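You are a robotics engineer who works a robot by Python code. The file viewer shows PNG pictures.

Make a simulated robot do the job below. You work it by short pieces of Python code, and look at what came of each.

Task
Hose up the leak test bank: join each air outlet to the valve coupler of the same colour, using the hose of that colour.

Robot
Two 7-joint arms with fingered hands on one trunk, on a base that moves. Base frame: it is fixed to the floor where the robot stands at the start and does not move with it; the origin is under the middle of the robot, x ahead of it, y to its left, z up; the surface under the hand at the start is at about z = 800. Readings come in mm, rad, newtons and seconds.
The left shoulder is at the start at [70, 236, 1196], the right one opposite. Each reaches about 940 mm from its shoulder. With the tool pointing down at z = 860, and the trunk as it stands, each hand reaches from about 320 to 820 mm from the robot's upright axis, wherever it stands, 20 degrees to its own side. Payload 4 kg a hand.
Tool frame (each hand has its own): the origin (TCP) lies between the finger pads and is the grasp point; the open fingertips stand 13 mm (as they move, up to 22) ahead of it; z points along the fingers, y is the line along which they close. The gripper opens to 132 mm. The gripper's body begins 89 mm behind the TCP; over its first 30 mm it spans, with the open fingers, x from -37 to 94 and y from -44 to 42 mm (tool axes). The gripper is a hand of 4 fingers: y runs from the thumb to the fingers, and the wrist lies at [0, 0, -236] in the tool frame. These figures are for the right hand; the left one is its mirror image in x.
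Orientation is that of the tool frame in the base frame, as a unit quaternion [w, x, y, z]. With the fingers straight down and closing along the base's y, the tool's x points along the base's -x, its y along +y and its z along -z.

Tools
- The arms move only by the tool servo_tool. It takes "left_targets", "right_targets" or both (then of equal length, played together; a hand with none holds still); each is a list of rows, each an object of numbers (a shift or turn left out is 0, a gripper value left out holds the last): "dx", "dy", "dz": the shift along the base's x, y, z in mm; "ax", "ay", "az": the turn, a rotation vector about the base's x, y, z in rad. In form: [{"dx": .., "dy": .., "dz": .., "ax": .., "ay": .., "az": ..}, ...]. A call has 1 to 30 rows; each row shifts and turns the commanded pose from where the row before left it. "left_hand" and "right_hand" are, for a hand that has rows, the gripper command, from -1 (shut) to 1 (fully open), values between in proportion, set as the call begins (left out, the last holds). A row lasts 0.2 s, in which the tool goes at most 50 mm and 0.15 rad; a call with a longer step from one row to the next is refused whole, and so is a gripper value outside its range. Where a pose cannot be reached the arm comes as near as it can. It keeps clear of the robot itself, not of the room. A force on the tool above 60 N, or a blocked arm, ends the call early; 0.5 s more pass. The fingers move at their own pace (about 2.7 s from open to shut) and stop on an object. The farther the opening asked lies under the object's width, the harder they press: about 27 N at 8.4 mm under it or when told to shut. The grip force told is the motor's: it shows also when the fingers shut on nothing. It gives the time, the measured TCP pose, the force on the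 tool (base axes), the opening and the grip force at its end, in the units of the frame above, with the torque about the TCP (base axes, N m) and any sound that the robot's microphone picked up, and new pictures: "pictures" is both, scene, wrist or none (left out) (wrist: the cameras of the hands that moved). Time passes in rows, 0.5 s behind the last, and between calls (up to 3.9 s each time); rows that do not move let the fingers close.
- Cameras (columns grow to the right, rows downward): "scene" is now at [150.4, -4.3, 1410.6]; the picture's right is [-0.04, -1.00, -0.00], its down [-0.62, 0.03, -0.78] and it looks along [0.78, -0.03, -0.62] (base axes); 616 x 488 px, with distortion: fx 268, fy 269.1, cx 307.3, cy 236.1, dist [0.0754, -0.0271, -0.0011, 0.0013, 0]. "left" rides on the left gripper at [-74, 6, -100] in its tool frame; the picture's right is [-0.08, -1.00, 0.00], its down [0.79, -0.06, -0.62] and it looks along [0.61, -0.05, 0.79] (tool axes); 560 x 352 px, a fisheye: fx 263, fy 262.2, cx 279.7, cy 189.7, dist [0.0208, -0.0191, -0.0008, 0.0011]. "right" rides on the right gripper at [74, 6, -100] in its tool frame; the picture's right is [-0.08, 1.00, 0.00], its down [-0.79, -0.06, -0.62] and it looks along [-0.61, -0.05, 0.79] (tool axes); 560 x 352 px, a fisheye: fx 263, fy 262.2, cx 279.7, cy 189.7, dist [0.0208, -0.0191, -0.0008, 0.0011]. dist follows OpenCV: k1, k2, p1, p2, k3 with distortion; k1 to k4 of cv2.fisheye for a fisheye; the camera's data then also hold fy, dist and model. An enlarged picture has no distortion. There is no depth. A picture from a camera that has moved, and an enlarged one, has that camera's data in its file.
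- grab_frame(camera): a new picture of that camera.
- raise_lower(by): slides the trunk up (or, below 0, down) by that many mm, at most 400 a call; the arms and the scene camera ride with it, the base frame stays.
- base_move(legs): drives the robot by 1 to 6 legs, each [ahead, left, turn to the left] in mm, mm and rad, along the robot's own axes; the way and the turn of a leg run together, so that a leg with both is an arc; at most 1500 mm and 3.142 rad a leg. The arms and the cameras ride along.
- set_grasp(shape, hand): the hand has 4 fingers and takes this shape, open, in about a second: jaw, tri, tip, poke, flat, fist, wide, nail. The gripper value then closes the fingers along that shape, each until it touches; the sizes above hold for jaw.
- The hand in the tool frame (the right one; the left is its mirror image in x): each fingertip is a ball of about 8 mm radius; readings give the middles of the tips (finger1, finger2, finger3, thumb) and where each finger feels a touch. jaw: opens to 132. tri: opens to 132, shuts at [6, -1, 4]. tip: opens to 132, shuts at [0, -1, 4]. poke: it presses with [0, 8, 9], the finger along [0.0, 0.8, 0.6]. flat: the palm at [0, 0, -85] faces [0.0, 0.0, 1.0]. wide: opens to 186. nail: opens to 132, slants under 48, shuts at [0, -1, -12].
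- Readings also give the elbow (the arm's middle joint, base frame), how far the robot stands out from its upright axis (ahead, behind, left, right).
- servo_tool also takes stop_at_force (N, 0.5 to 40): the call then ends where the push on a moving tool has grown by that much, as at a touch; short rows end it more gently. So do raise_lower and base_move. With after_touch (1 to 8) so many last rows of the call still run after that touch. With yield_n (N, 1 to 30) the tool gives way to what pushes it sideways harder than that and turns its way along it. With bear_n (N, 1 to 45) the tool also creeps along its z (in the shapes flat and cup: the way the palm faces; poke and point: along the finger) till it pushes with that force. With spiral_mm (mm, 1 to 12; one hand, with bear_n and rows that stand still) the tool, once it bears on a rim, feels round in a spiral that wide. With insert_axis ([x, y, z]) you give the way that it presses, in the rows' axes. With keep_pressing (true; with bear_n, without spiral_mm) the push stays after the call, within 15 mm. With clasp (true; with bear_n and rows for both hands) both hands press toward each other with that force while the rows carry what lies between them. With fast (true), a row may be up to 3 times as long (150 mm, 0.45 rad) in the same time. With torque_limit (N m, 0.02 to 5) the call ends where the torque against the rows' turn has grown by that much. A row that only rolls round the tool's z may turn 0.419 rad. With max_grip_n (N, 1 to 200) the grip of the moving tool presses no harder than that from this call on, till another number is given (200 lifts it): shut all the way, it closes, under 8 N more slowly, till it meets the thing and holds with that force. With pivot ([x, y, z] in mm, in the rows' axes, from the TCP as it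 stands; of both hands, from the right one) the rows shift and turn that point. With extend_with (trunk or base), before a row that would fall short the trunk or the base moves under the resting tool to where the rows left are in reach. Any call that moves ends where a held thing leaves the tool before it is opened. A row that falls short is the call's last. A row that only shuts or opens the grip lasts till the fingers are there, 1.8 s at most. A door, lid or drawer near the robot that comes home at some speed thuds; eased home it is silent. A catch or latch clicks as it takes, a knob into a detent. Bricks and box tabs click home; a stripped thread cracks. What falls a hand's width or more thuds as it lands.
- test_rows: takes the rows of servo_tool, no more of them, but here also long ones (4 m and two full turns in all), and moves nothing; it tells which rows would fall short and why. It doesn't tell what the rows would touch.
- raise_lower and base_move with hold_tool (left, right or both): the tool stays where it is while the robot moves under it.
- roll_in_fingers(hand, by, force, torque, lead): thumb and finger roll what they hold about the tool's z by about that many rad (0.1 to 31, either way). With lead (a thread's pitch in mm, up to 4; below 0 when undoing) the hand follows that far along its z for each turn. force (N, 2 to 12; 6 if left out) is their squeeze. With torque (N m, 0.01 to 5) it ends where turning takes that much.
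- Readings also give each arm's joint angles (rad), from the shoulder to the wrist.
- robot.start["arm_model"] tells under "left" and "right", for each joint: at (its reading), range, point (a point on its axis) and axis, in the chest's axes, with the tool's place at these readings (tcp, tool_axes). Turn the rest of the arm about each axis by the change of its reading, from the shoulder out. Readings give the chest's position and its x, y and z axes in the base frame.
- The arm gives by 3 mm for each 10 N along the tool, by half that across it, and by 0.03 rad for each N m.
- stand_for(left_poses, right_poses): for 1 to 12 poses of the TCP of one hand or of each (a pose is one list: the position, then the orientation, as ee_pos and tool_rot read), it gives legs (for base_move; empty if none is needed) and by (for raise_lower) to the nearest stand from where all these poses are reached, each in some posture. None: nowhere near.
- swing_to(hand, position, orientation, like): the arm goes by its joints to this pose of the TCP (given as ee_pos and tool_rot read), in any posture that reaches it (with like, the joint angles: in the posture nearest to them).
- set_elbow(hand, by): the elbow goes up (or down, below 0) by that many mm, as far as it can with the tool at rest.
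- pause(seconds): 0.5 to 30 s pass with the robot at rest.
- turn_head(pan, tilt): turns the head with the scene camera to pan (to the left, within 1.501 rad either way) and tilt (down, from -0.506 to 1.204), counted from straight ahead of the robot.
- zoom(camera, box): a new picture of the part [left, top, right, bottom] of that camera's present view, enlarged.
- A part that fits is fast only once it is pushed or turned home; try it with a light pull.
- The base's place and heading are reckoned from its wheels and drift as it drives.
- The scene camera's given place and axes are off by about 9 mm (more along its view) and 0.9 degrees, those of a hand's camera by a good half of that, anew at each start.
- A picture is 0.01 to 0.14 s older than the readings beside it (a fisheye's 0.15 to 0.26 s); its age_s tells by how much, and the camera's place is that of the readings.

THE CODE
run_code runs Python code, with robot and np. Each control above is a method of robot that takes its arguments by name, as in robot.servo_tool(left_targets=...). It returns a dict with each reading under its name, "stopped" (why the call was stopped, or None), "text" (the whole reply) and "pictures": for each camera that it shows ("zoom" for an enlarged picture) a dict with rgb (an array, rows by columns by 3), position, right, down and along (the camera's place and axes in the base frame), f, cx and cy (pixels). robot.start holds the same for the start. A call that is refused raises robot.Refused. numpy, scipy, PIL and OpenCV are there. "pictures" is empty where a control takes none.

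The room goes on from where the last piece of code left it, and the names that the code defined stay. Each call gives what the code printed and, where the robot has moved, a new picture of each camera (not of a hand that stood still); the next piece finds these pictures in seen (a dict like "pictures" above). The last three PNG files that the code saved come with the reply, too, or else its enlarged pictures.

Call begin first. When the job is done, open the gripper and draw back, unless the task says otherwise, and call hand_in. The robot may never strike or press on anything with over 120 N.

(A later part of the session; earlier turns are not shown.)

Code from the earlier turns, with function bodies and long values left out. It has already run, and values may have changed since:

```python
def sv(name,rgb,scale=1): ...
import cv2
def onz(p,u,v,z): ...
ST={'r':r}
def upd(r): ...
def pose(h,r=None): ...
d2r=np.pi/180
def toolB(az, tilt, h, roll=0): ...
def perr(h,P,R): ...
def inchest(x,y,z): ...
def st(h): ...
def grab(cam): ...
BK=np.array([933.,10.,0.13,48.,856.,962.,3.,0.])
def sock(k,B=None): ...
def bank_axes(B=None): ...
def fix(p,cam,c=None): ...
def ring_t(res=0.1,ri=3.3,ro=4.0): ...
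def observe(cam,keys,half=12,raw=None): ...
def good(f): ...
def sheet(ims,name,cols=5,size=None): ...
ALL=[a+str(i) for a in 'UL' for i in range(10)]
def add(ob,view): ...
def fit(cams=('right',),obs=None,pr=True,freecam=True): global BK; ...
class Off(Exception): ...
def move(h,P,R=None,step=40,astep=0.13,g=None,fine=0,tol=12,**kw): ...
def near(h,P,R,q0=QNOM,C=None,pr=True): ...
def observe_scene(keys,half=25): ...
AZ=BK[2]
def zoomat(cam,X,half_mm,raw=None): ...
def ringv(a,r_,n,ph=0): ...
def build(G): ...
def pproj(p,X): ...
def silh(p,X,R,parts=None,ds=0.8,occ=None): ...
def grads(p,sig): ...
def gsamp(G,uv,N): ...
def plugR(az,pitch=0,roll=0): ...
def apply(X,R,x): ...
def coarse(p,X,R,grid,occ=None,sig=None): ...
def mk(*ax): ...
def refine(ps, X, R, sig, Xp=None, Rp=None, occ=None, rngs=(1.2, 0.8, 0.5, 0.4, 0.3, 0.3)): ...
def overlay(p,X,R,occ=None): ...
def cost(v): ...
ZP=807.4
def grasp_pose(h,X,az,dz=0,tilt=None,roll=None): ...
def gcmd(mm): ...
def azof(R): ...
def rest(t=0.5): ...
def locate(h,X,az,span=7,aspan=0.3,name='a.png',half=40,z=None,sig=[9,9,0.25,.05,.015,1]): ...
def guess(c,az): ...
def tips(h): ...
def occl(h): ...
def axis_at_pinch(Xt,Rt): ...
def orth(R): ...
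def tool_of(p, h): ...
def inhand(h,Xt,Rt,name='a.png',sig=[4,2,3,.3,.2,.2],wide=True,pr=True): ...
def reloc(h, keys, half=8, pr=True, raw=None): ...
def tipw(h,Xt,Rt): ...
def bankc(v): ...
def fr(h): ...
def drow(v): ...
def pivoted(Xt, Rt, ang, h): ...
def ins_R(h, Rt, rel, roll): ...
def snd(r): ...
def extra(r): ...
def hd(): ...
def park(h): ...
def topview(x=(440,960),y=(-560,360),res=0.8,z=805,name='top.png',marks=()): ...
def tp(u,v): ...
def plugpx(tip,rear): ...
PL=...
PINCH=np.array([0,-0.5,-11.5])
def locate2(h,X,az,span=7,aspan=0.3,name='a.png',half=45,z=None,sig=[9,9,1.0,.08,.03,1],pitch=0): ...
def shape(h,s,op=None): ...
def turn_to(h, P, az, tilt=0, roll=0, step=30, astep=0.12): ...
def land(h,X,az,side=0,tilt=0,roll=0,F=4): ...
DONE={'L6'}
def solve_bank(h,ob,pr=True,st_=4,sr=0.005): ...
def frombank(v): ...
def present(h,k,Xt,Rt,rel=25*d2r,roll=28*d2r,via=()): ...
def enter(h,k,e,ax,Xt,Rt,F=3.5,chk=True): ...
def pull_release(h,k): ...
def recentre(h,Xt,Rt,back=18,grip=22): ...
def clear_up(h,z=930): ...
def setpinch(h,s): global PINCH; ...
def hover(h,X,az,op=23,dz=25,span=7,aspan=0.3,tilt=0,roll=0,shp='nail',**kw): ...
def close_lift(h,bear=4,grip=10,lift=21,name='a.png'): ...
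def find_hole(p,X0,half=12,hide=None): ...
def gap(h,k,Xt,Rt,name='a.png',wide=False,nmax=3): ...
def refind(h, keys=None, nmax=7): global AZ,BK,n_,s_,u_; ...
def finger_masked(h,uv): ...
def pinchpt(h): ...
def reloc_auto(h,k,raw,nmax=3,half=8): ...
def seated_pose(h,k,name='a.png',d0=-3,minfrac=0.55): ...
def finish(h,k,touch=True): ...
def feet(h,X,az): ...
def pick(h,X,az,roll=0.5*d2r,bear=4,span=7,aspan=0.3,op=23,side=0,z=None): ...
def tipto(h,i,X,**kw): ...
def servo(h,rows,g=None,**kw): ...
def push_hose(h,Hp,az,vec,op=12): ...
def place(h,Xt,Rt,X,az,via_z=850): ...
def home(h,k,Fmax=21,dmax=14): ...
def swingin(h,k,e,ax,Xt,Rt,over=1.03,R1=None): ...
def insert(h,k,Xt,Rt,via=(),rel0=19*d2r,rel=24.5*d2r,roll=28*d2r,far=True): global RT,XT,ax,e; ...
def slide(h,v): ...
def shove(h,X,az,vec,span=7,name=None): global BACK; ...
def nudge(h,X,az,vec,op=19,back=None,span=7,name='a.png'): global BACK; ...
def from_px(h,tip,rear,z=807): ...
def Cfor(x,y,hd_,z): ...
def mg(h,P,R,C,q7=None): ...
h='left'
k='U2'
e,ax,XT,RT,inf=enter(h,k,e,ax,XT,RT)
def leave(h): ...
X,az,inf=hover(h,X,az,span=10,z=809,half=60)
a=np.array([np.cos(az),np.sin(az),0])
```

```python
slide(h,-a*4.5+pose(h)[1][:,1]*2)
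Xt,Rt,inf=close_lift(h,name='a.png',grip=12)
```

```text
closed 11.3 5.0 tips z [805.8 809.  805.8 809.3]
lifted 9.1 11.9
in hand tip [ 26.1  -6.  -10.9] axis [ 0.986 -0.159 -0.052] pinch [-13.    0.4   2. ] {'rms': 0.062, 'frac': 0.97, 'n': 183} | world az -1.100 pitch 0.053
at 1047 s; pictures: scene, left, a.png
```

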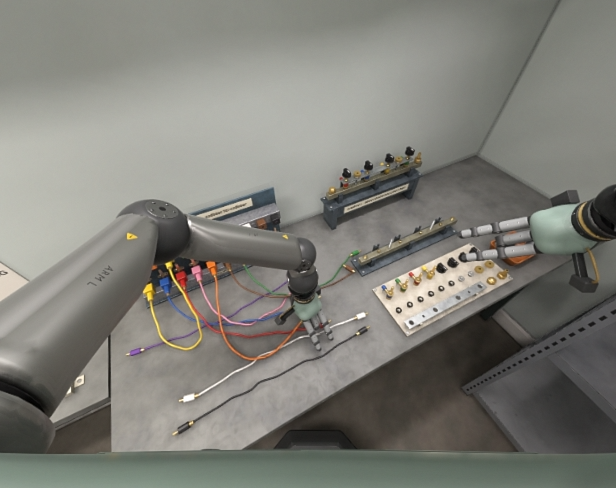

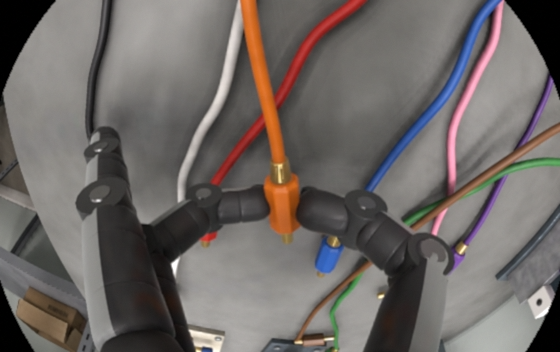

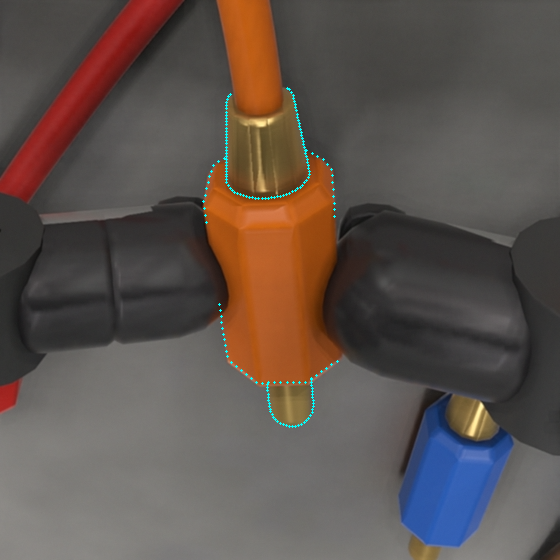

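```python
def place(h,Xt,Rt,X,az,via_z=830):
    a0=azof(toolB(0,0,h)@Rt); R=toolB(az-a0,0,h); P=np.r_[X[:2],ZP+0.5]-R@Xt
    P0=pose(h)[0]; move(h,np.r_[P0[:2],max(P0[2],P[2]+via_z-ZP)],step=15)
    turn_to(h,P+[0,0,via_z-ZP],az-a0,step=18); move(h,P+[0,0,17],R,step=10)
    servo(h,[{}]*2,g=-1,max_grip_n=4)
    r=servo(h,[dict(dz=-2)]*7,stop_at_force=9); z=tips(h)[1][2]
    servo(h,[{}]*3,g=gcmd(23)); servo(h,[dict(dz=12)]*2); print('laid down, finger z',round(z,1))
place(h,Xt,Rt,np.array([700,-203]),-1.35)
X,az,inf=hover(h,np.array([700,-203,ZP]),-1.35,span=6,half=55)
```

```text
laid down, finger z 813.7
plug [ 700.5 -203.1  807.1] az -1.145 pitch 0.030 {'rms': 0.045, 'frac': 1.0, 'n': 222} moved [ 0.5 -0.1 -0.3]
at 1056 s; pictures: scene, left, a.png
```

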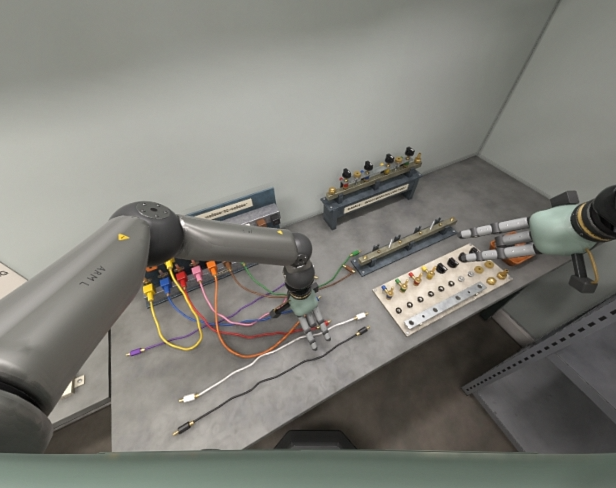

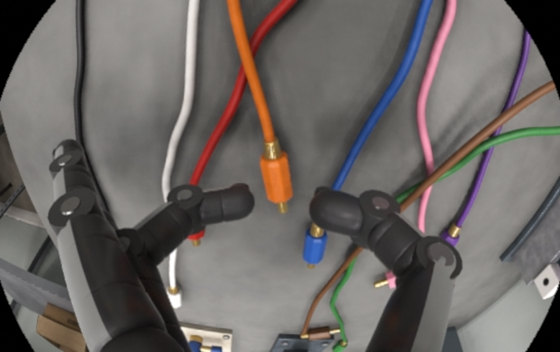

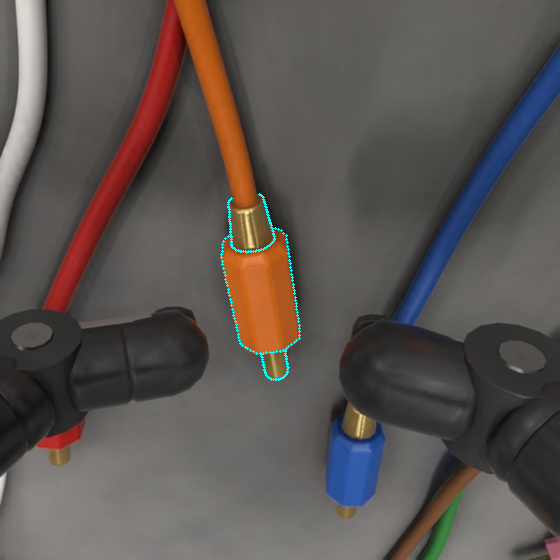

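```python
BACK=19; land(h,X,az,roll=1*d2r); Xt,Rt,inf=close_lift(h,name=None,grip=12)
k='U1'
for P,a_ in [([690,-150,890],-1.1),([680,-50,990],-0.7),([720,90,1040],-0.2),([790,185,1030],0.1)]:
    turn_to(h,P,a_,step=20); print(fr(h),end=' ')
e,ax,XT,RT,inf=present(h,k,Xt,Rt,rel=0,roll=28*d2r)
```

```text
landed: tips z [810.8 808.9 809.7 809.6] None
closed 9.9 5.0 tips z [808.  810.9 805.9 811.1]
lifted 8.9 12.3
in hand tip [ 32.2  -3.3 -10.9] axis [ 0.997 -0.018 -0.069] pinch [-18.8  -0.8   2.8] {'rms': 0.076, 'frac': 0.93, 'n': 173} | world az -1.124 pitch 0.071
[-0.5  0.2  0.2] [-0.8  0.9  0.2] [-0.1 -0.2  0.6] [-0.8 -0.7 -0.1] in hand tip [ 32.   -2.8 -11.7] axis [ 0.995 -0.004 -0.097] pinch [-18.6  -0.7   2.9] {'rms': 0.085, 'frac': 0.92, 'n': 180} | world az 0.141 pitch 0.086
F [-0.5 -1.  -0.6]
tip-hole [-5.2  1.5  0.1] axis [1.   0.04 0.07] pinch [-17.9  -0.6   2. ] fit 0.91 holes U1 U0 U7 [-2.6  1.1 -1.5]
at 1079 s; pictures: scene, left, a.png
```

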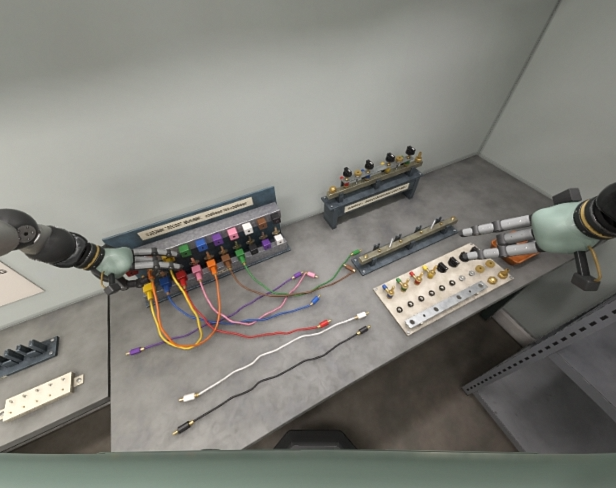

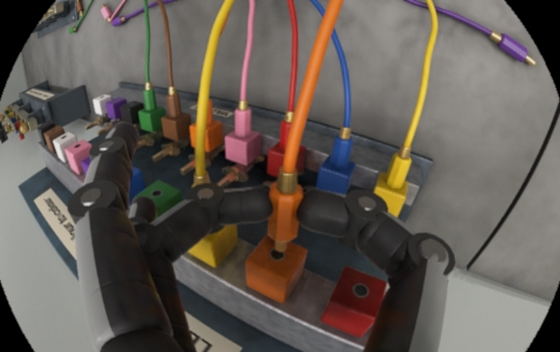

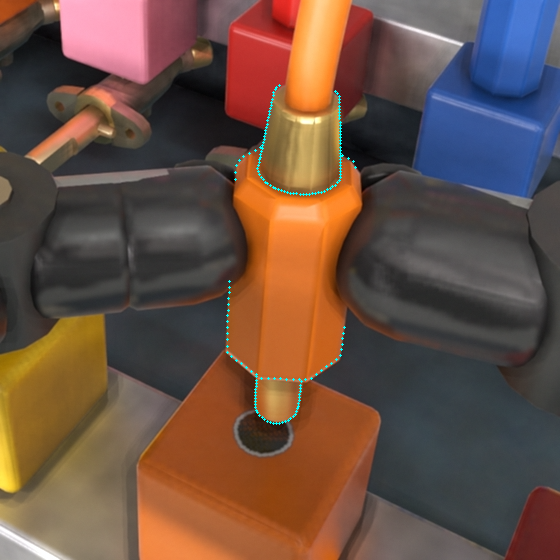

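```python
def upper_rest(h,k):
    global e,ax,XT,RT
    e,ax,XT,RT,inf=enter(h,k,e,ax,XT,RT)
    if e[0]<3 or np.hypot(e[1],e[2])>2.2: raise Off('pin not in the hole')
    a=ax-np.array([0,0.012,0.025]); c=frombank([0,a[1],a[2]])*26
    if np.linalg.norm(c)>1: servo(h,[drow(c/2)]*2+[{}])
    return finish(h,k)
def finish(h,k,touch=True):
    if touch: servo(h,[drow(frombank([0.8,0,0]))]*7,stop_at_force=3)
    X2,R2,Xt,Rt=seated_pose(h,k,d0=-7,name=None)
    if not -9.0<ST['sf'][0]<1.5: raise Off('plug not deep enough')
    a=bankc(R2[:,0]); c=frombank([0,a[1],a[2]])*20
    if np.linalg.norm(c)>0.6: servo(h,[drow(c),{}])
    off=axis_at_pinch(Xt,Rt)[1]
    if np.hypot(off[1],off[2])>3.2 or off[0]>-13:
        r=servo(h,[{}]*3,g=gcmd(19)); X2,R2,Xt,Rt=seated_pose(h,k,d0=-7,name='b.png')
        if not -9.5<ST['sf'][0]<1.5: raise Off('plug came out')
        recentre(h,Xt,Rt,grip=25)
    else: r=servo(h,[{}]*4,g=-1,max_grip_n=25)
    ok=home(h,k)
    if ok: pull_release(h,k)
    else: seated_pose(h,k)
    return ok
if upper_rest(h,k):
    leave(h); move(h,[700,-150,1000],toolB(-0.8,0,h))
    X,az,inf=hover(h,np.array([640,-262,ZP]),-1.45,span=14,aspan=0.5,half=60,name='b.png'); print(feet(h,X,az))
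```

```text
advanced [10.5  0.3 -1.2] F [-1.7  0.5 -0.3] stopped
tip-hole [ 3.4 -0.4 -0.6] axis [0.99 0.07 0.1 ] pinch [-18.   -0.8   2.3] fit 0.83 holes L9 [-1.1 -0.  -0.4]
shoulder-face [-4.7 -0.3 -0.6] axis [1.   0.04 0.08] fit 0.8 pinch [-17.9  -0.6   2.1]
['heard: snap']
push 0.0:3 0.1:4 0.2:6 2.2:10 2.7:10 3.7:11 3.7:14 7.0:10* 6.6:13 6.8:14 open 7.4 SNAP
pull -0.3:-6.1 -0.5:-4.1 -0.6:-3.9 -0.4:0.1 -0.6:3.8
plug [ 653.3 -251.8  805.3] az -1.518 pitch 0.018 {'rms': 0.119, 'frac': 0.63, 'n': 180} moved [13.3 10.2 -2.1]
[array([ 547., -215.]), array([ 550., -261.])]
at 1116 s; pictures: scene, left, a.png, b.png
```

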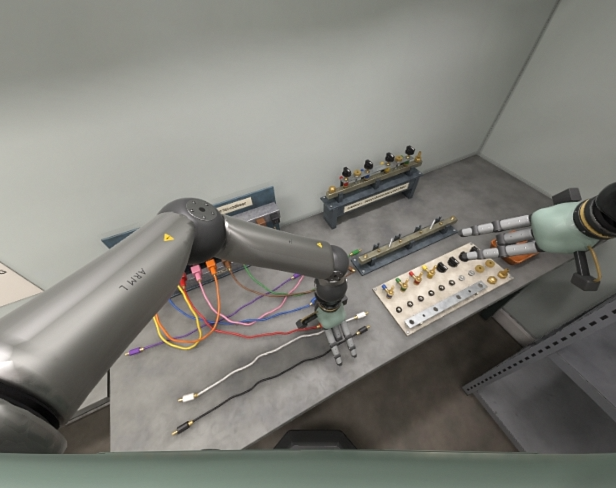

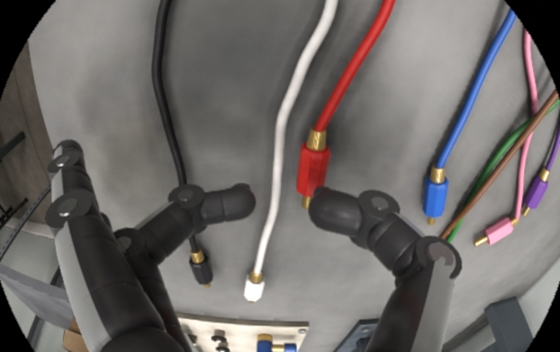

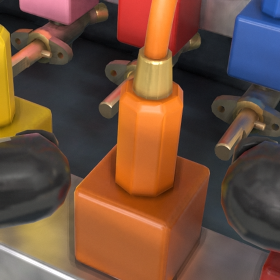

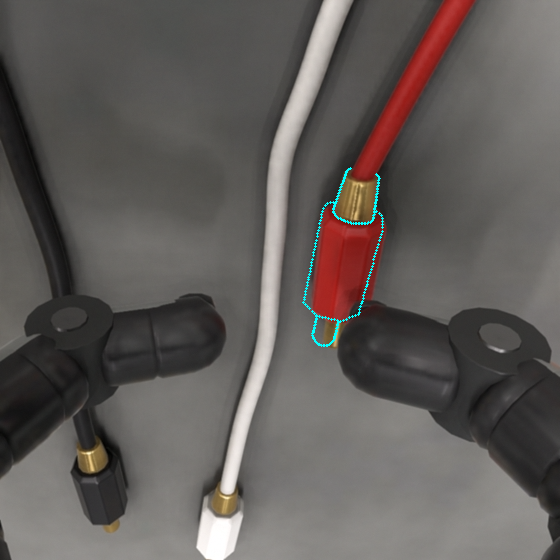

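```python
p=fix(seen['left'],'left'); Hp=onz(p,272,215,803); Hq=onz(p,278,140,803); print(Hp,Hq,'white plug',onz(p,254,290,807),'black plug',onz(p,203,272,807))
push_hose(h,np.array([Hp[0]-1,-287.]),-1.5,[-26,0])
X,az,inf=hover(h,X,-1.45,span=8,aspan=0.4,half=60); print(feet(h,X,az))
```

```text
[ 638.84  -279.409  803.   ] [ 632.819 -228.32   803.   ] white plug [ 638.525 -366.038  807.   ] black plug [ 595.784 -348.649  807.   ]
STOPPED: stopped in row 3 (left hand): the held thing left the tool; the commanded pose is now the measured one
Traceback (most recent call last):
  File "code114", line 3, in <module>
    push_hose(h,np.array([Hp[0]-1,-287.]),-1.5,[-26,0])
    ~~~~~~~~~^^^^^^^^^^^^^^^^^^^^^^^^^^^^^^^^^^^^^^^^^^
  File "code88", line 6, in push_hose
    move(h,T+[0,0,22]-Rv@PINCH,Rv,step=20); move(h,T+[0,0,10]-Rv@PINCH,Rv,step=8)
    ~~~~^^^^^^^^^^^^^^^^^^^^^^^^^^^^^^^^^^
  File "code20", line 10, in move
    raise Off(r['stopped'])
Off: stopped in row 3 (left hand): the held thing left the tool; the commanded pose is now the measured one
at 1123 s; pictures: scene, left
```

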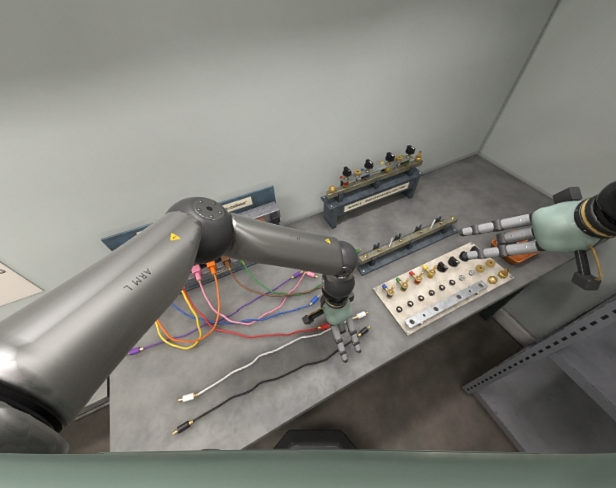

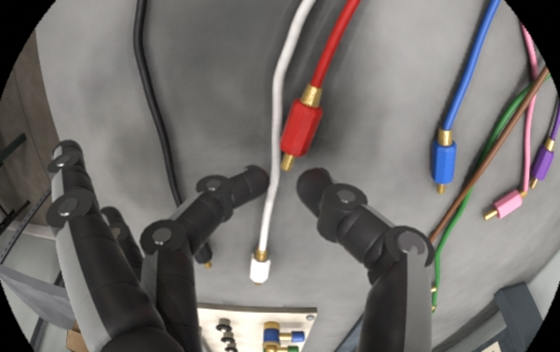

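```python
def shape(h,s,op=None):
    if ST['r'][h+'_shape']!=s:
        if pose(h)[0][2]<862: move(h,np.r_[pose(h)[0][:2],866])
        upd(robot.set_grasp(shape=s,hand=h))
    if op is not None:
        for i in range(4):
            if abs(ST['r'][h+'_opening']-op)<2.5 and i: break
            servo(h,[{}]*(2+int(abs(ST['r'][h+'_opening']-op)/10)),g=gcmd(op))
p=fix(seen['left'],'left'); Hp=onz(p,268,215,803); print(Hp); X,az=from_px(h,(285,170),(314,87)); print(X,az)
push_hose(h,np.array([Hp[0],-292.]),-1.5,[-36,0])
X,az,inf=hover(h,X,az,span=10,aspan=0.5,half=60); print(feet(h,X,az))
```

```text
[ 637.876 -305.316  803.   ]
[ 643.057 -252.515  807.   ] -1.6687735738432912
down [823.1 812.2 820.4 813.1]
plug [ 642.3 -252.9  805.4] az -1.699 pitch 0.021 {'rms': 0.042, 'frac': 1.0, 'n': 221} moved [-0.8 -0.4 -2. ]
[array([ 544., -198.]), array([ 539., -244.])]
at 1139 s; pictures: scene, left, a.png
```

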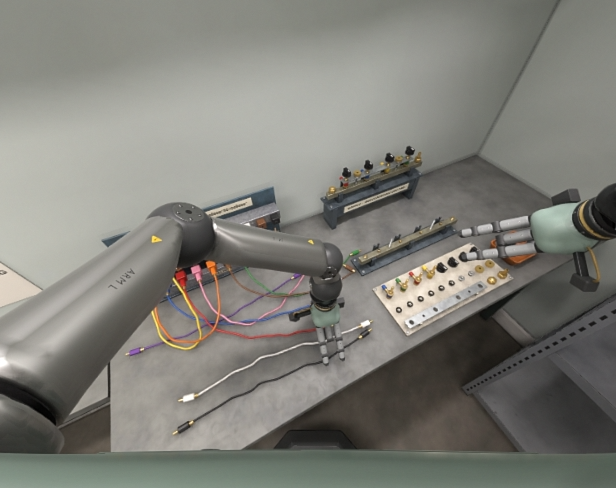

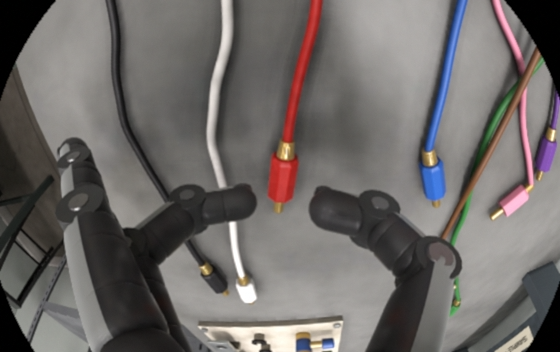

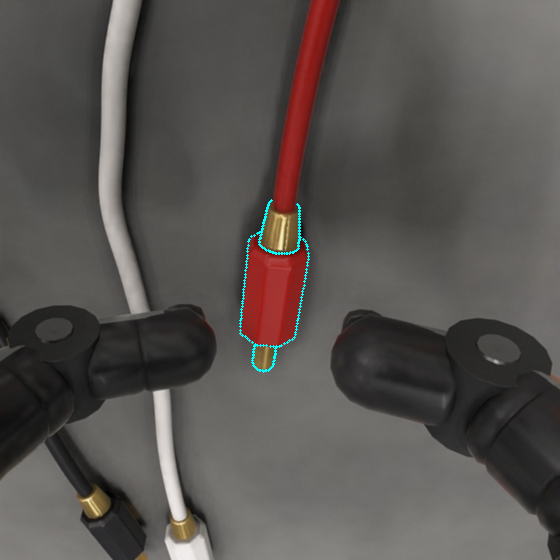

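```python
BACK=19; land(h,X,az,roll=1*d2r); Xt,Rt,inf=close_lift(h,name=None,grip=12)
k='U0'
for P,a_ in [([610,-170,860],-1.8),([550,-30,880],-1.8),([540,110,900],-1.4),([620,210,980],-0.7),([720,235,1030],-0.1),([790,235,1030],0.1)]:
    turn_to(h,P,a_,step=20); print(fr(h),end=' ')
e,ax,XT,RT,inf=present(h,k,Xt,Rt,rel=0,roll=28*d2r)
```

```text
landed: tips z [809.3 809.3 812.6 811.2] [None, None, None, [0.3, -21.0, -2.2]]
closed 10.9 4.6 tips z [805.3 808.2 805.8 809.3]
lifted 8.9 11.5
in hand tip [ 32.   -2.7 -10.9] axis [ 0.998  0.003 -0.061] pinch [-18.6  -0.8   2.5] {'rms': 0.072, 'frac': 0.98, 'n': 175} | world az -1.706 pitch 0.059
[-0.4 -0.2 -0.3] [-0.4 -0.1  0. ] [ 0.3 -0.1 -0.7] [-0.5  1.3 -1.2] [-0.   0.6 -0.3] [ 0.4 -0.8 -0.6] in hand tip [ 31.3  -2.6 -13.4] axis [ 0.991  0.011 -0.131] pinch [-17.9  -0.9   2.2] {'rms': 0.08, 'frac': 0.93, 'n': 183} | world az 0.166 pitch 0.121
F [-0.1  0.4 -0.2]
tip-hole [-5.3  0.8  1.4] axis [0.99 0.06 0.11] pinch [-17.6  -0.8   1.7] fit 0.94 holes U0 [-1.8 -0.5 -3.3]
at 1167 s; pictures: scene, left, a.png
```

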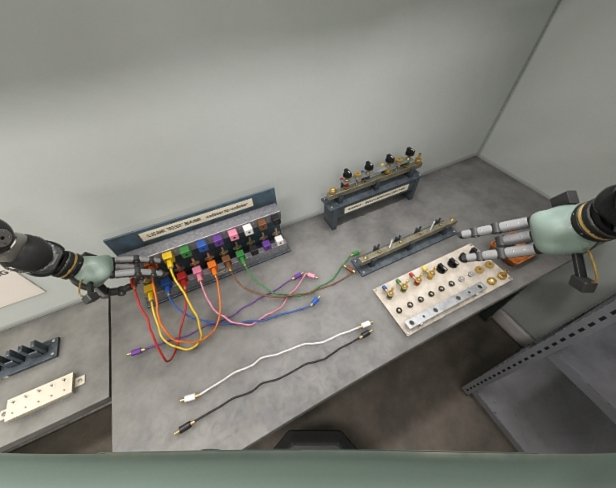

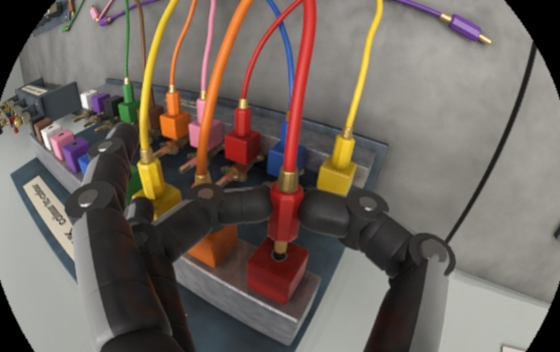

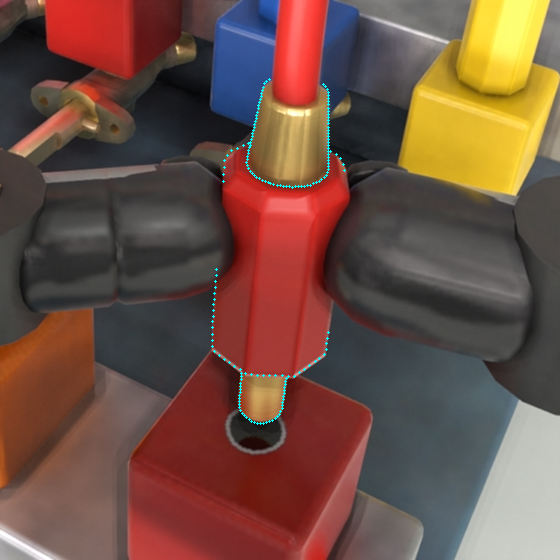

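```python
BK[0]-=2.0   # the left camera has seen the bank 2 mm nearer at every upper outlet since the turn
ok=upper_rest(h,k)
```

```text
advanced [8.3 0.2 2.3] F [-1.6  0.2 -0.5] stopped
tip-hole [3.7 0.2 0.1] axis [0.99 0.09 0.12] pinch [-17.6  -0.9   1.9] fit 0.89 holes U6 [ 0.7  0.4 -0.9]
shoulder-face [-8.2 -0.8 -1.2] axis [1.   0.06 0.05] fit 0.85 pinch [-18.   -0.3   2.7]
['heard: snap']
push 0.6:3 1.1:5 1.5:4 4.1:5 4.5:7 2.3:9 2.7:10 5.6:12 8.8:10* 9.2:11 9.4:13 9.6:16 open 8.2 SNAP
pull -0.5:-7.2 -0.6:-5.4 -0.7:-3.2 -0.9:0.0 -1.0:1.7 -1.1:3.7
at 1197 s; pictures: scene, left, a.png
```

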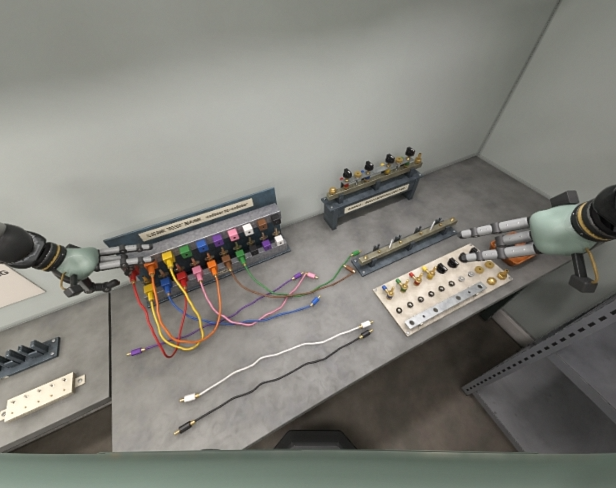

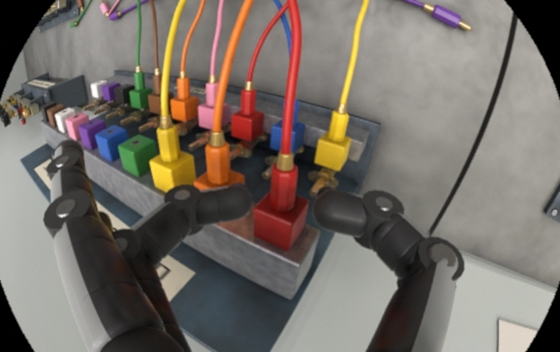

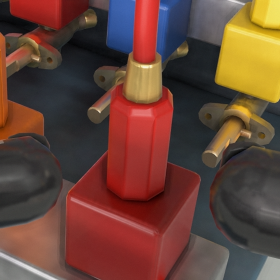

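```python
leave(h)
move('left',inchest(470,400,1170),toolB(hd(),25*d2r,'left'))
r=upd(robot.base_move(legs=[[0,0,0.40]])); print(r['stopped'],r['robot x, y, heading'],r['chest position'])
r=upd(robot.raise_lower(by=-60)); print(r['chest position'])
h='right'; old=sock('L4'); shape(h,'nail',23)
move(h,[740,-200,1060],toolB(AZ,25*d2r,h)); move(h,[800,-110,990],toolB(AZ,25*d2r,h)); rest()
x=refind(h,[q for q in ALL if q not in DONE]); print(sock('L4')-old)
move(h,[700,-250,1080],toolB(AZ,25*d2r,h)); move(h,inchest(430,-480,1130),toolB(hd(),20*d2r,h))
im=topview(x=(450,980),y=(-520,340),res=0.8)
```

```text
None [228.8, -47.5, 0.055] [231.2, -51.9, 1407.1]
[230.9, -51.5, 1348.9]
bank moved [ 1.28   0.372  0.002 -1.104] ['L9', 'L7', 'U7', 'U8', 'L8', 'U6'] rms 0.04
[1.222 0.365 0.   ]
Traceback (most recent call last):
  File "code118", line 9, in <module>
    move(h,[700,-250,1080],toolB(AZ,25*d2r,h)); move(h,inchest(430,-480,1130),toolB(hd(),20*d2r,h))
                                                ~~~~^^^^^^^^^^^^^^^^^^^^^^^^^^^^^^^^^^^^^^^^^^^^^^^
  File "code20", line 7, in move
    r=servo(h,rows[i:i+30],g,**kw)
  File "code86", line 10, in servo
    if x: raise Off(x[0][:200])
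          ^^^^^^^^^^^^^^^^^^^^^
Off: right hand out of reach, approached as far as the arm can: row 6 (row 6: joint 5 at its end (1 is at the shoulder); short by 24.0 mm and 0.017 rad)
at 1214 s; pictures: scene, right, left, 1878_zoom.png, 1879_zoom.png, 1880_zoom.png
```

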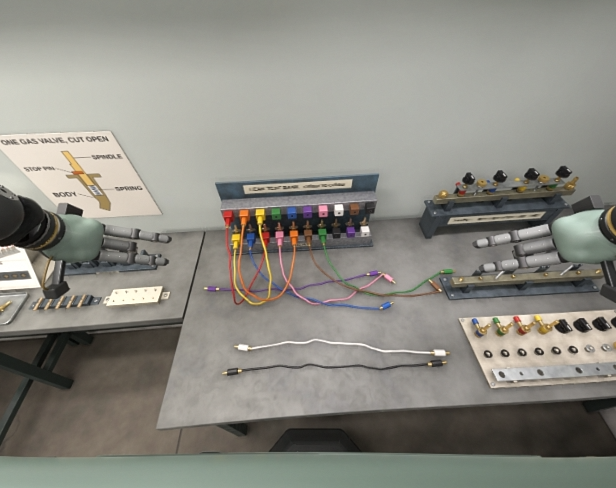

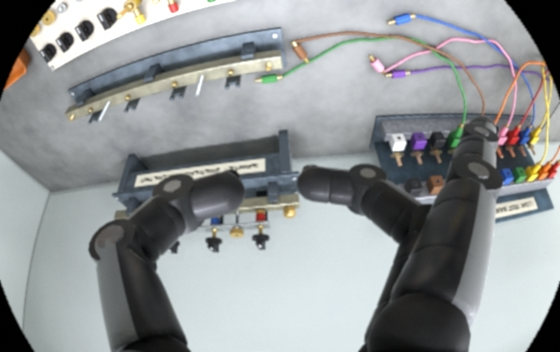

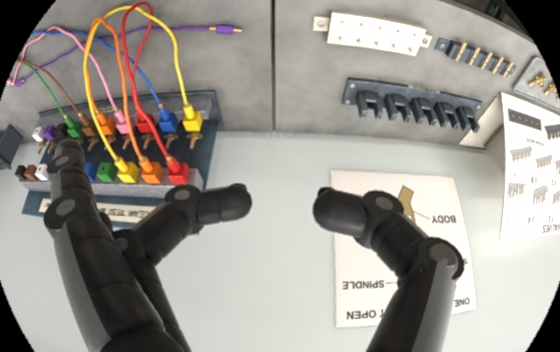

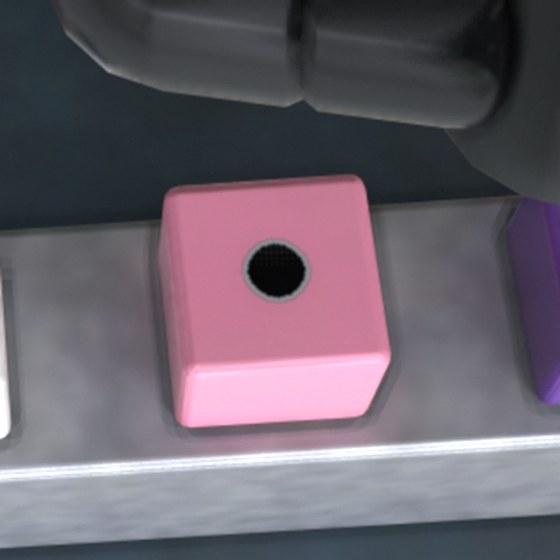

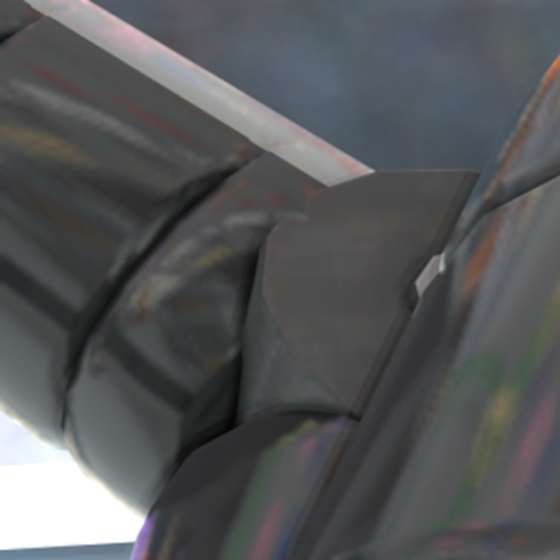

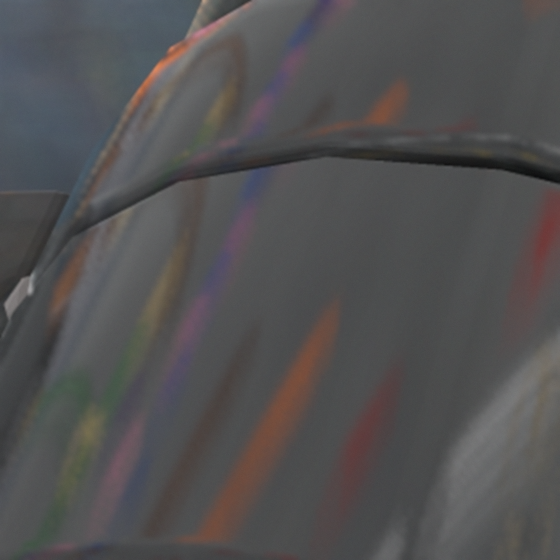

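```python
im=topview(x=(450,980),y=(-520,340),res=0.8)
```

```text
at 1214 s; pictures: top.png
```

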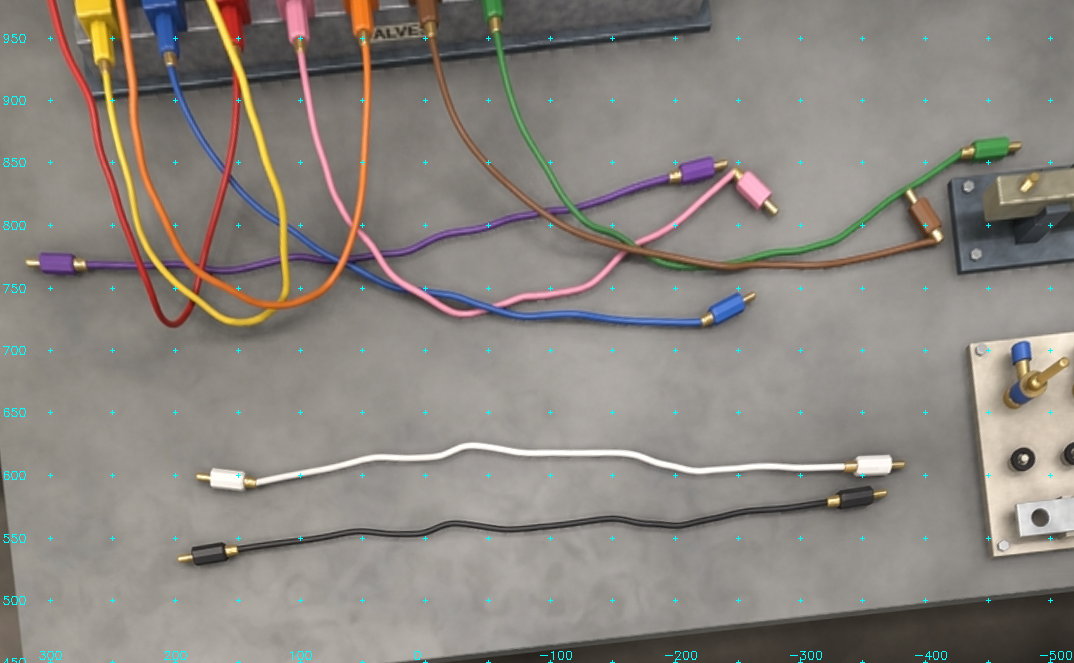

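```python
h='right'; setpinch(h,'nail'); shape(h,'nail',18)
Hp=tp(850,229); azh=-0.98; print(Hp)
Rv=toolB(azh,0,h); Hp[2]=809.5
move(h,[700,-400,1020],toolB(-0.4,10*d2r,h)); turn_to(h,Hp+[0,0,110]-Rv@PINCH,azh); move(h,Hp+[0,0,30]-Rv@PINCH,Rv,step=20,fine=1); rest(); st(h)
z=zoomat(h,np.r_[Hp[:2],803],55); im=np.array(z['rgb']).copy(); u=pproj(z,np.r_[Hp[:2],802.5]); cv2.circle(im,(int(u[0]),int(u[1])),5,(255,0,255),1); sv('a.png',im)
```

```text
[ 796.8 -340.   807.4]
right [796.7, -338.0, 828.1] F [0.2, 0.0, 0.3] T [-0.01, -0.02, 0.02] open 18.3 grip 0.1 q [1.388, 0.723, -1.976, 1.351, -1.021, -0.019, 1.682] el [593.7, -478.3, 1291.9]
at 1221 s; pictures: scene, right, a.png
```

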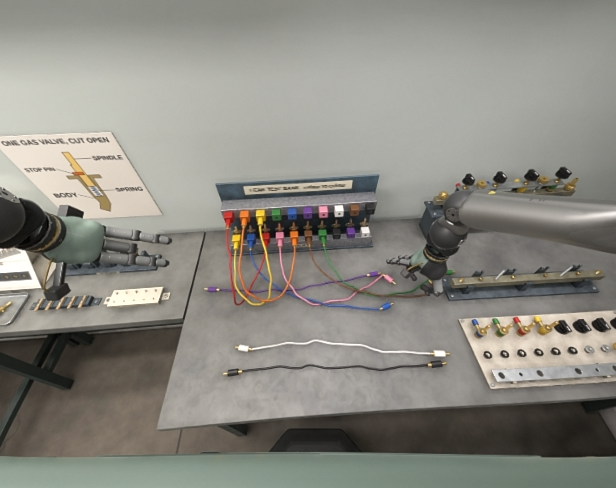

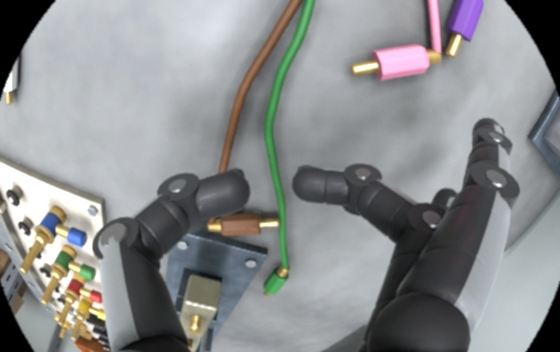

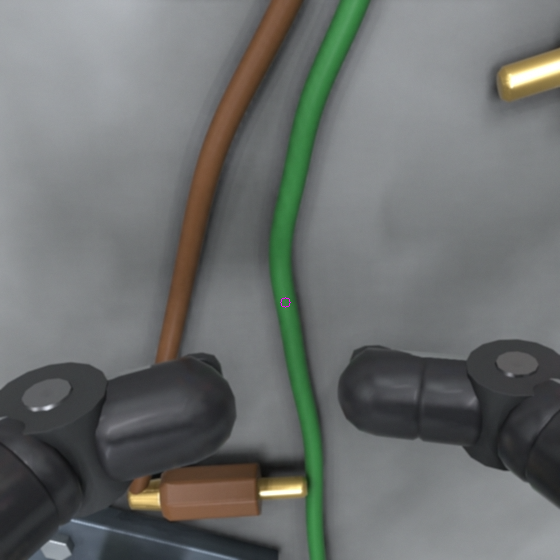

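```python
import inspect
p=grab('right'); sv('a.png',p['rgb'],2)
im=topview(); st(h)
```

```text
right [796.7, -338.0, 828.1] F [0.2, 0.0, 0.3] T [-0.01, -0.02, 0.02] open 18.3 grip 0.1 q [1.388, 0.723, -1.976, 1.351, -1.021, -0.019, 1.682] el [593.7, -478.3, 1291.9]
at 1221 s; pictures: a.png, top.png
```

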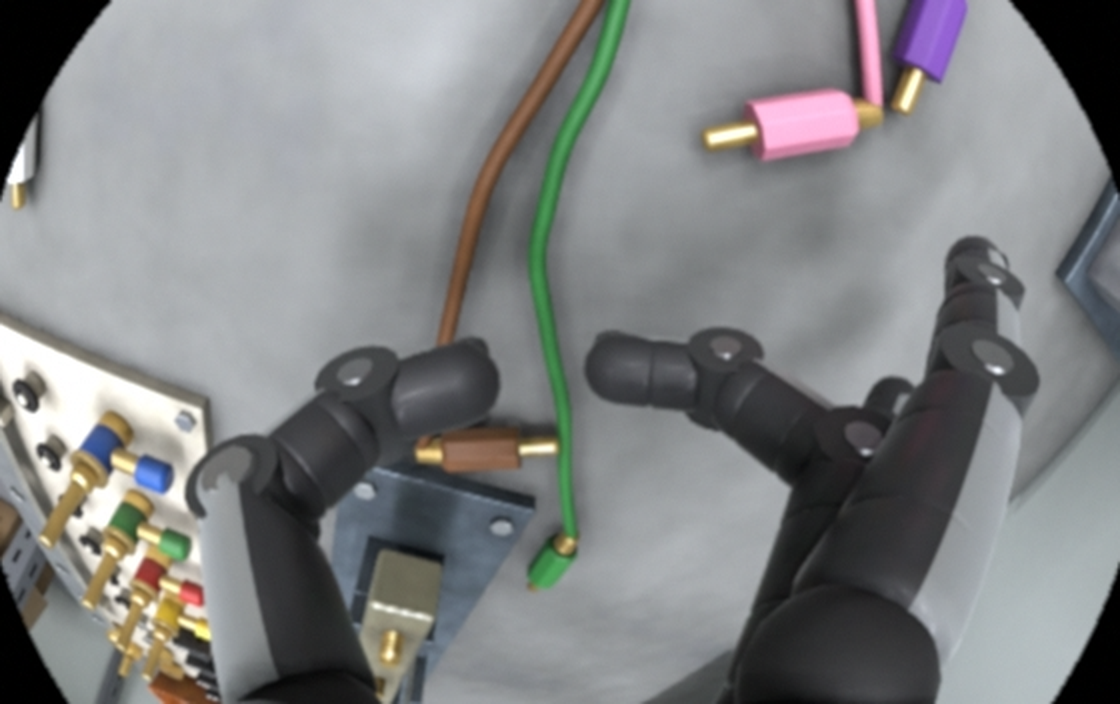

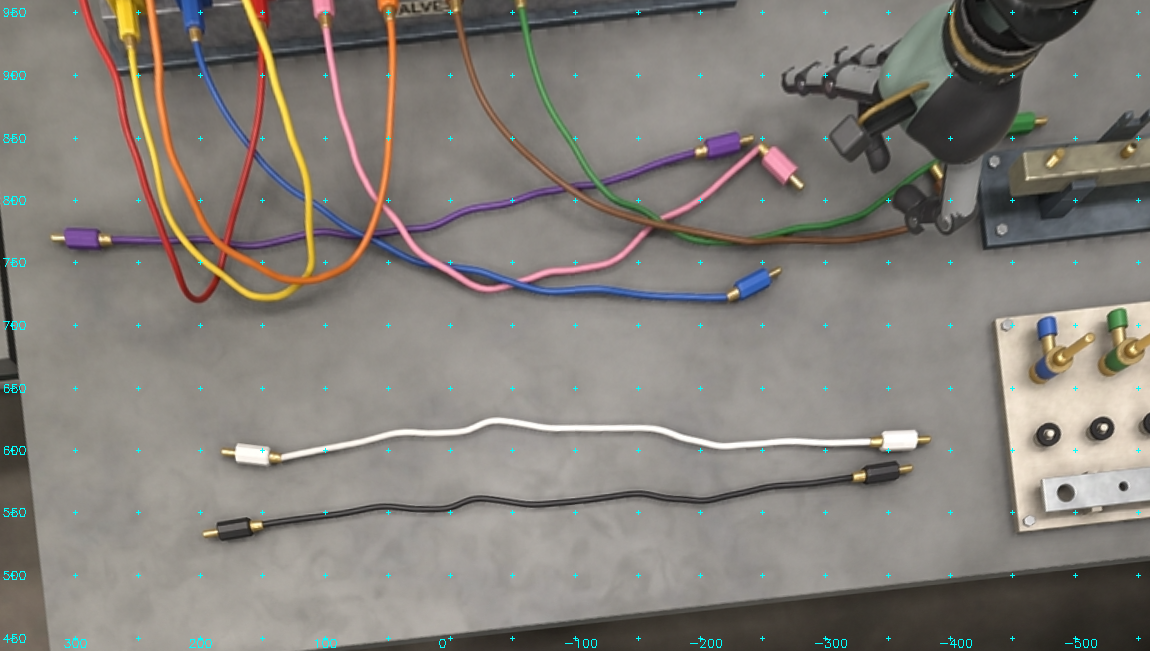

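```python
pf=fix(p,'right')
for nm,uv in [('g',(545,320)),('g',(556,370)),('g',(565,410)),('g',(567,450)),('g',(570,500)),('gf',(568,540)),('b',(455,290)),('b',(446,335)),('bf',(425,455)),('bp',(555,447))]:
    print(nm,onz(pf,uv[0]/2,uv[1]/2,803).round(1))
print(tips(h).round(1))
```

```text
g [ 801.1 -346.2  803. ]
g [ 812.4 -360.5  803. ]
g [ 822.8 -373.5  803. ]
g [ 832.5 -389.5  803. ]
g [ 847.3 -413.4  803. ]
gf [ 860.2 -437.8  803. ]
b [ 774.4 -349.2  803. ]
b [ 777.7 -364.4  803. ]
bf [ 789.3 -416.3  803. ]
bp [ 828.1 -390.2  803. ]
[[ 868.7 -262.7  840.3]
 [ 811.8 -329.5  839.1]
 [ 889.3 -304.3  834.5]
 [ 781.7 -348.6  839.6]]
at 1221 s; pictures: none, as the robot has not moved
```

```python
Hp=np.array([803.5,-349.3,809.5]); Rv=toolB(-0.93,0,h)
servo(h,[{}]*2,g=gcmd(14))
move(h,Hp+[0,0,22]-Rv@PINCH,Rv,step=10); move(h,Hp+[0,0,8]-Rv@PINCH,Rv,step=6,fine=1)
r=servo(h,[dict(dz=-1.5)]*10,stop_at_force=4); print(tips(h).round(1),r.get(h+'_touch'),r[h+'_opening'])
p=grab('right'); sv('a.png',p['rgb'],2)
```

```text
[[ 873.8 -267.4  808.7]
 [ 816.9 -338.3  808.3]
 [ 899.9 -305.   809.5]
 [ 791.  -356.9  810. ]] None 14.1
at 1227 s; pictures: scene, right, a.png
```

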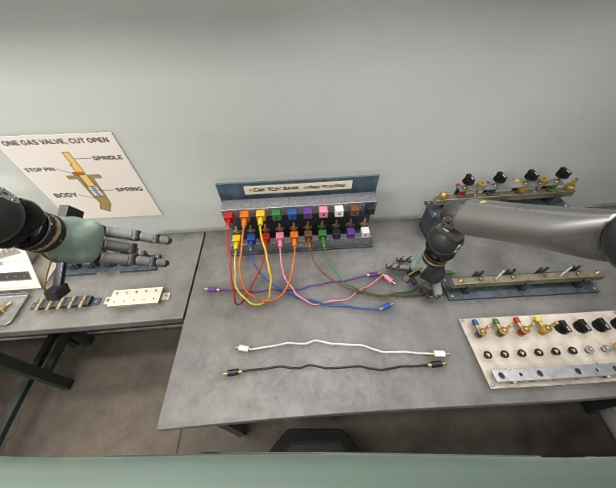

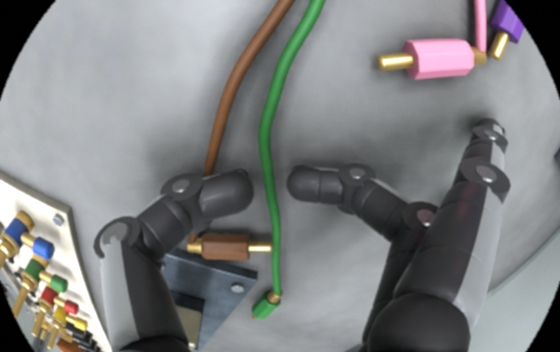

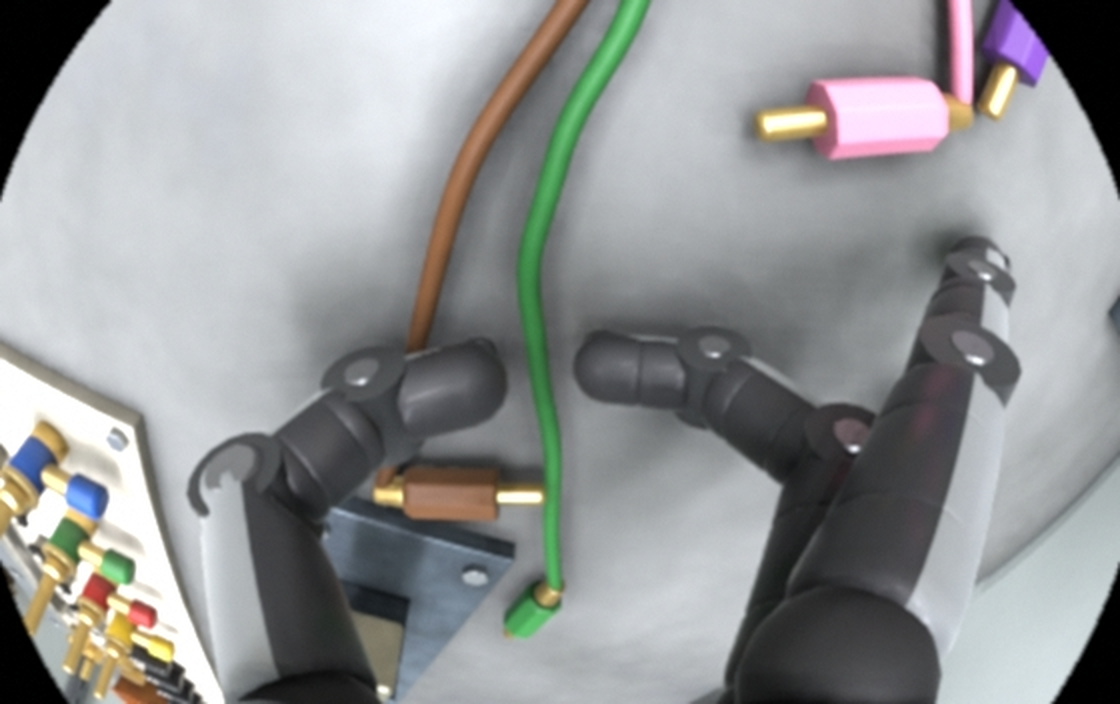

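```python
ps=fix(seen['scene'],'scene'); print(onz(ps,424,232,800).round(0),onz(ps,375,247,800).round(0))
r=servo(h,[{}]*6,g=-1,max_grip_n=6,bear_n=3); print(r[h+'_opening'],r[h+'_finger_force'])
servo(h,[dict(dz=5)]*2+[{}])
P0=pose(h)[0]
r=move(h,np.array([850,-340,830.])-toolB(-1.2,0,h)@PINCH,toolB(-1.2,0,h),step=10); print(r[h+'_opening'],fr(h))
im=topview()
```

```text
[1035. -421.  800.] [ 959. -237.  800.]
0.1 6.5
0.1 [-0.1 -0.8  0.4]
at 1232 s; pictures: scene, right, top.png
```

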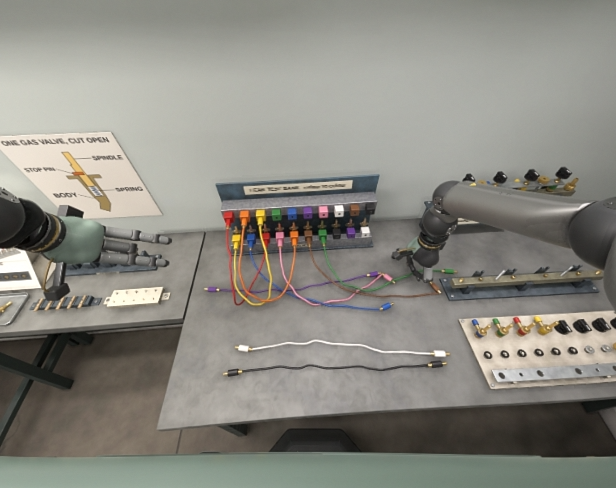

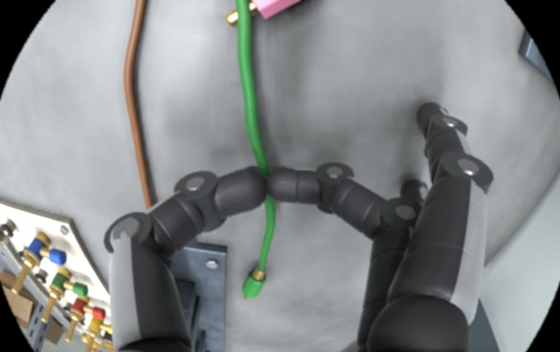

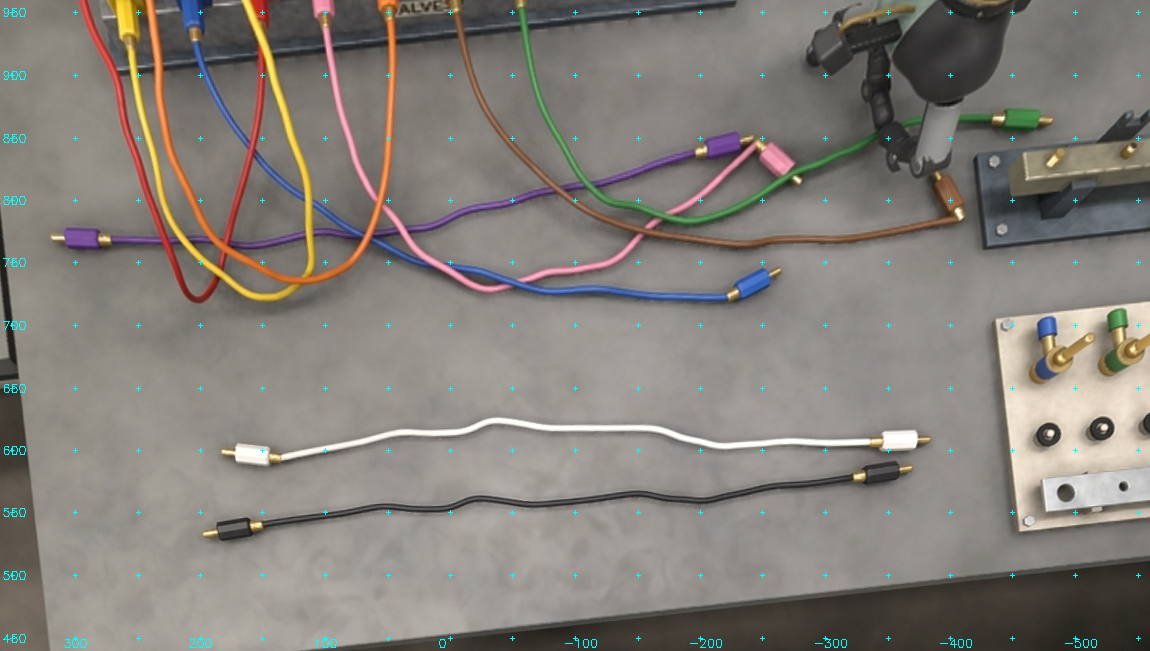

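```python
def pinch_to(h,T,az,step=18,tilt=0,**kw):
    R=toolB(az,tilt,h); return move(h,np.array(T,float)-R@PINCH,R,step=step,**kw)
pinch_to(h,[862,-340,880],-1.4,12); r=pinch_to(h,[850,-320,975],-1.5,14); rest(); print(fr(h),ST['r'][h+'_opening'])
im=topview()
```

```text
[0.4 1.6 0.4] 0.1
at 1237 s; pictures: scene, right, top.png
```

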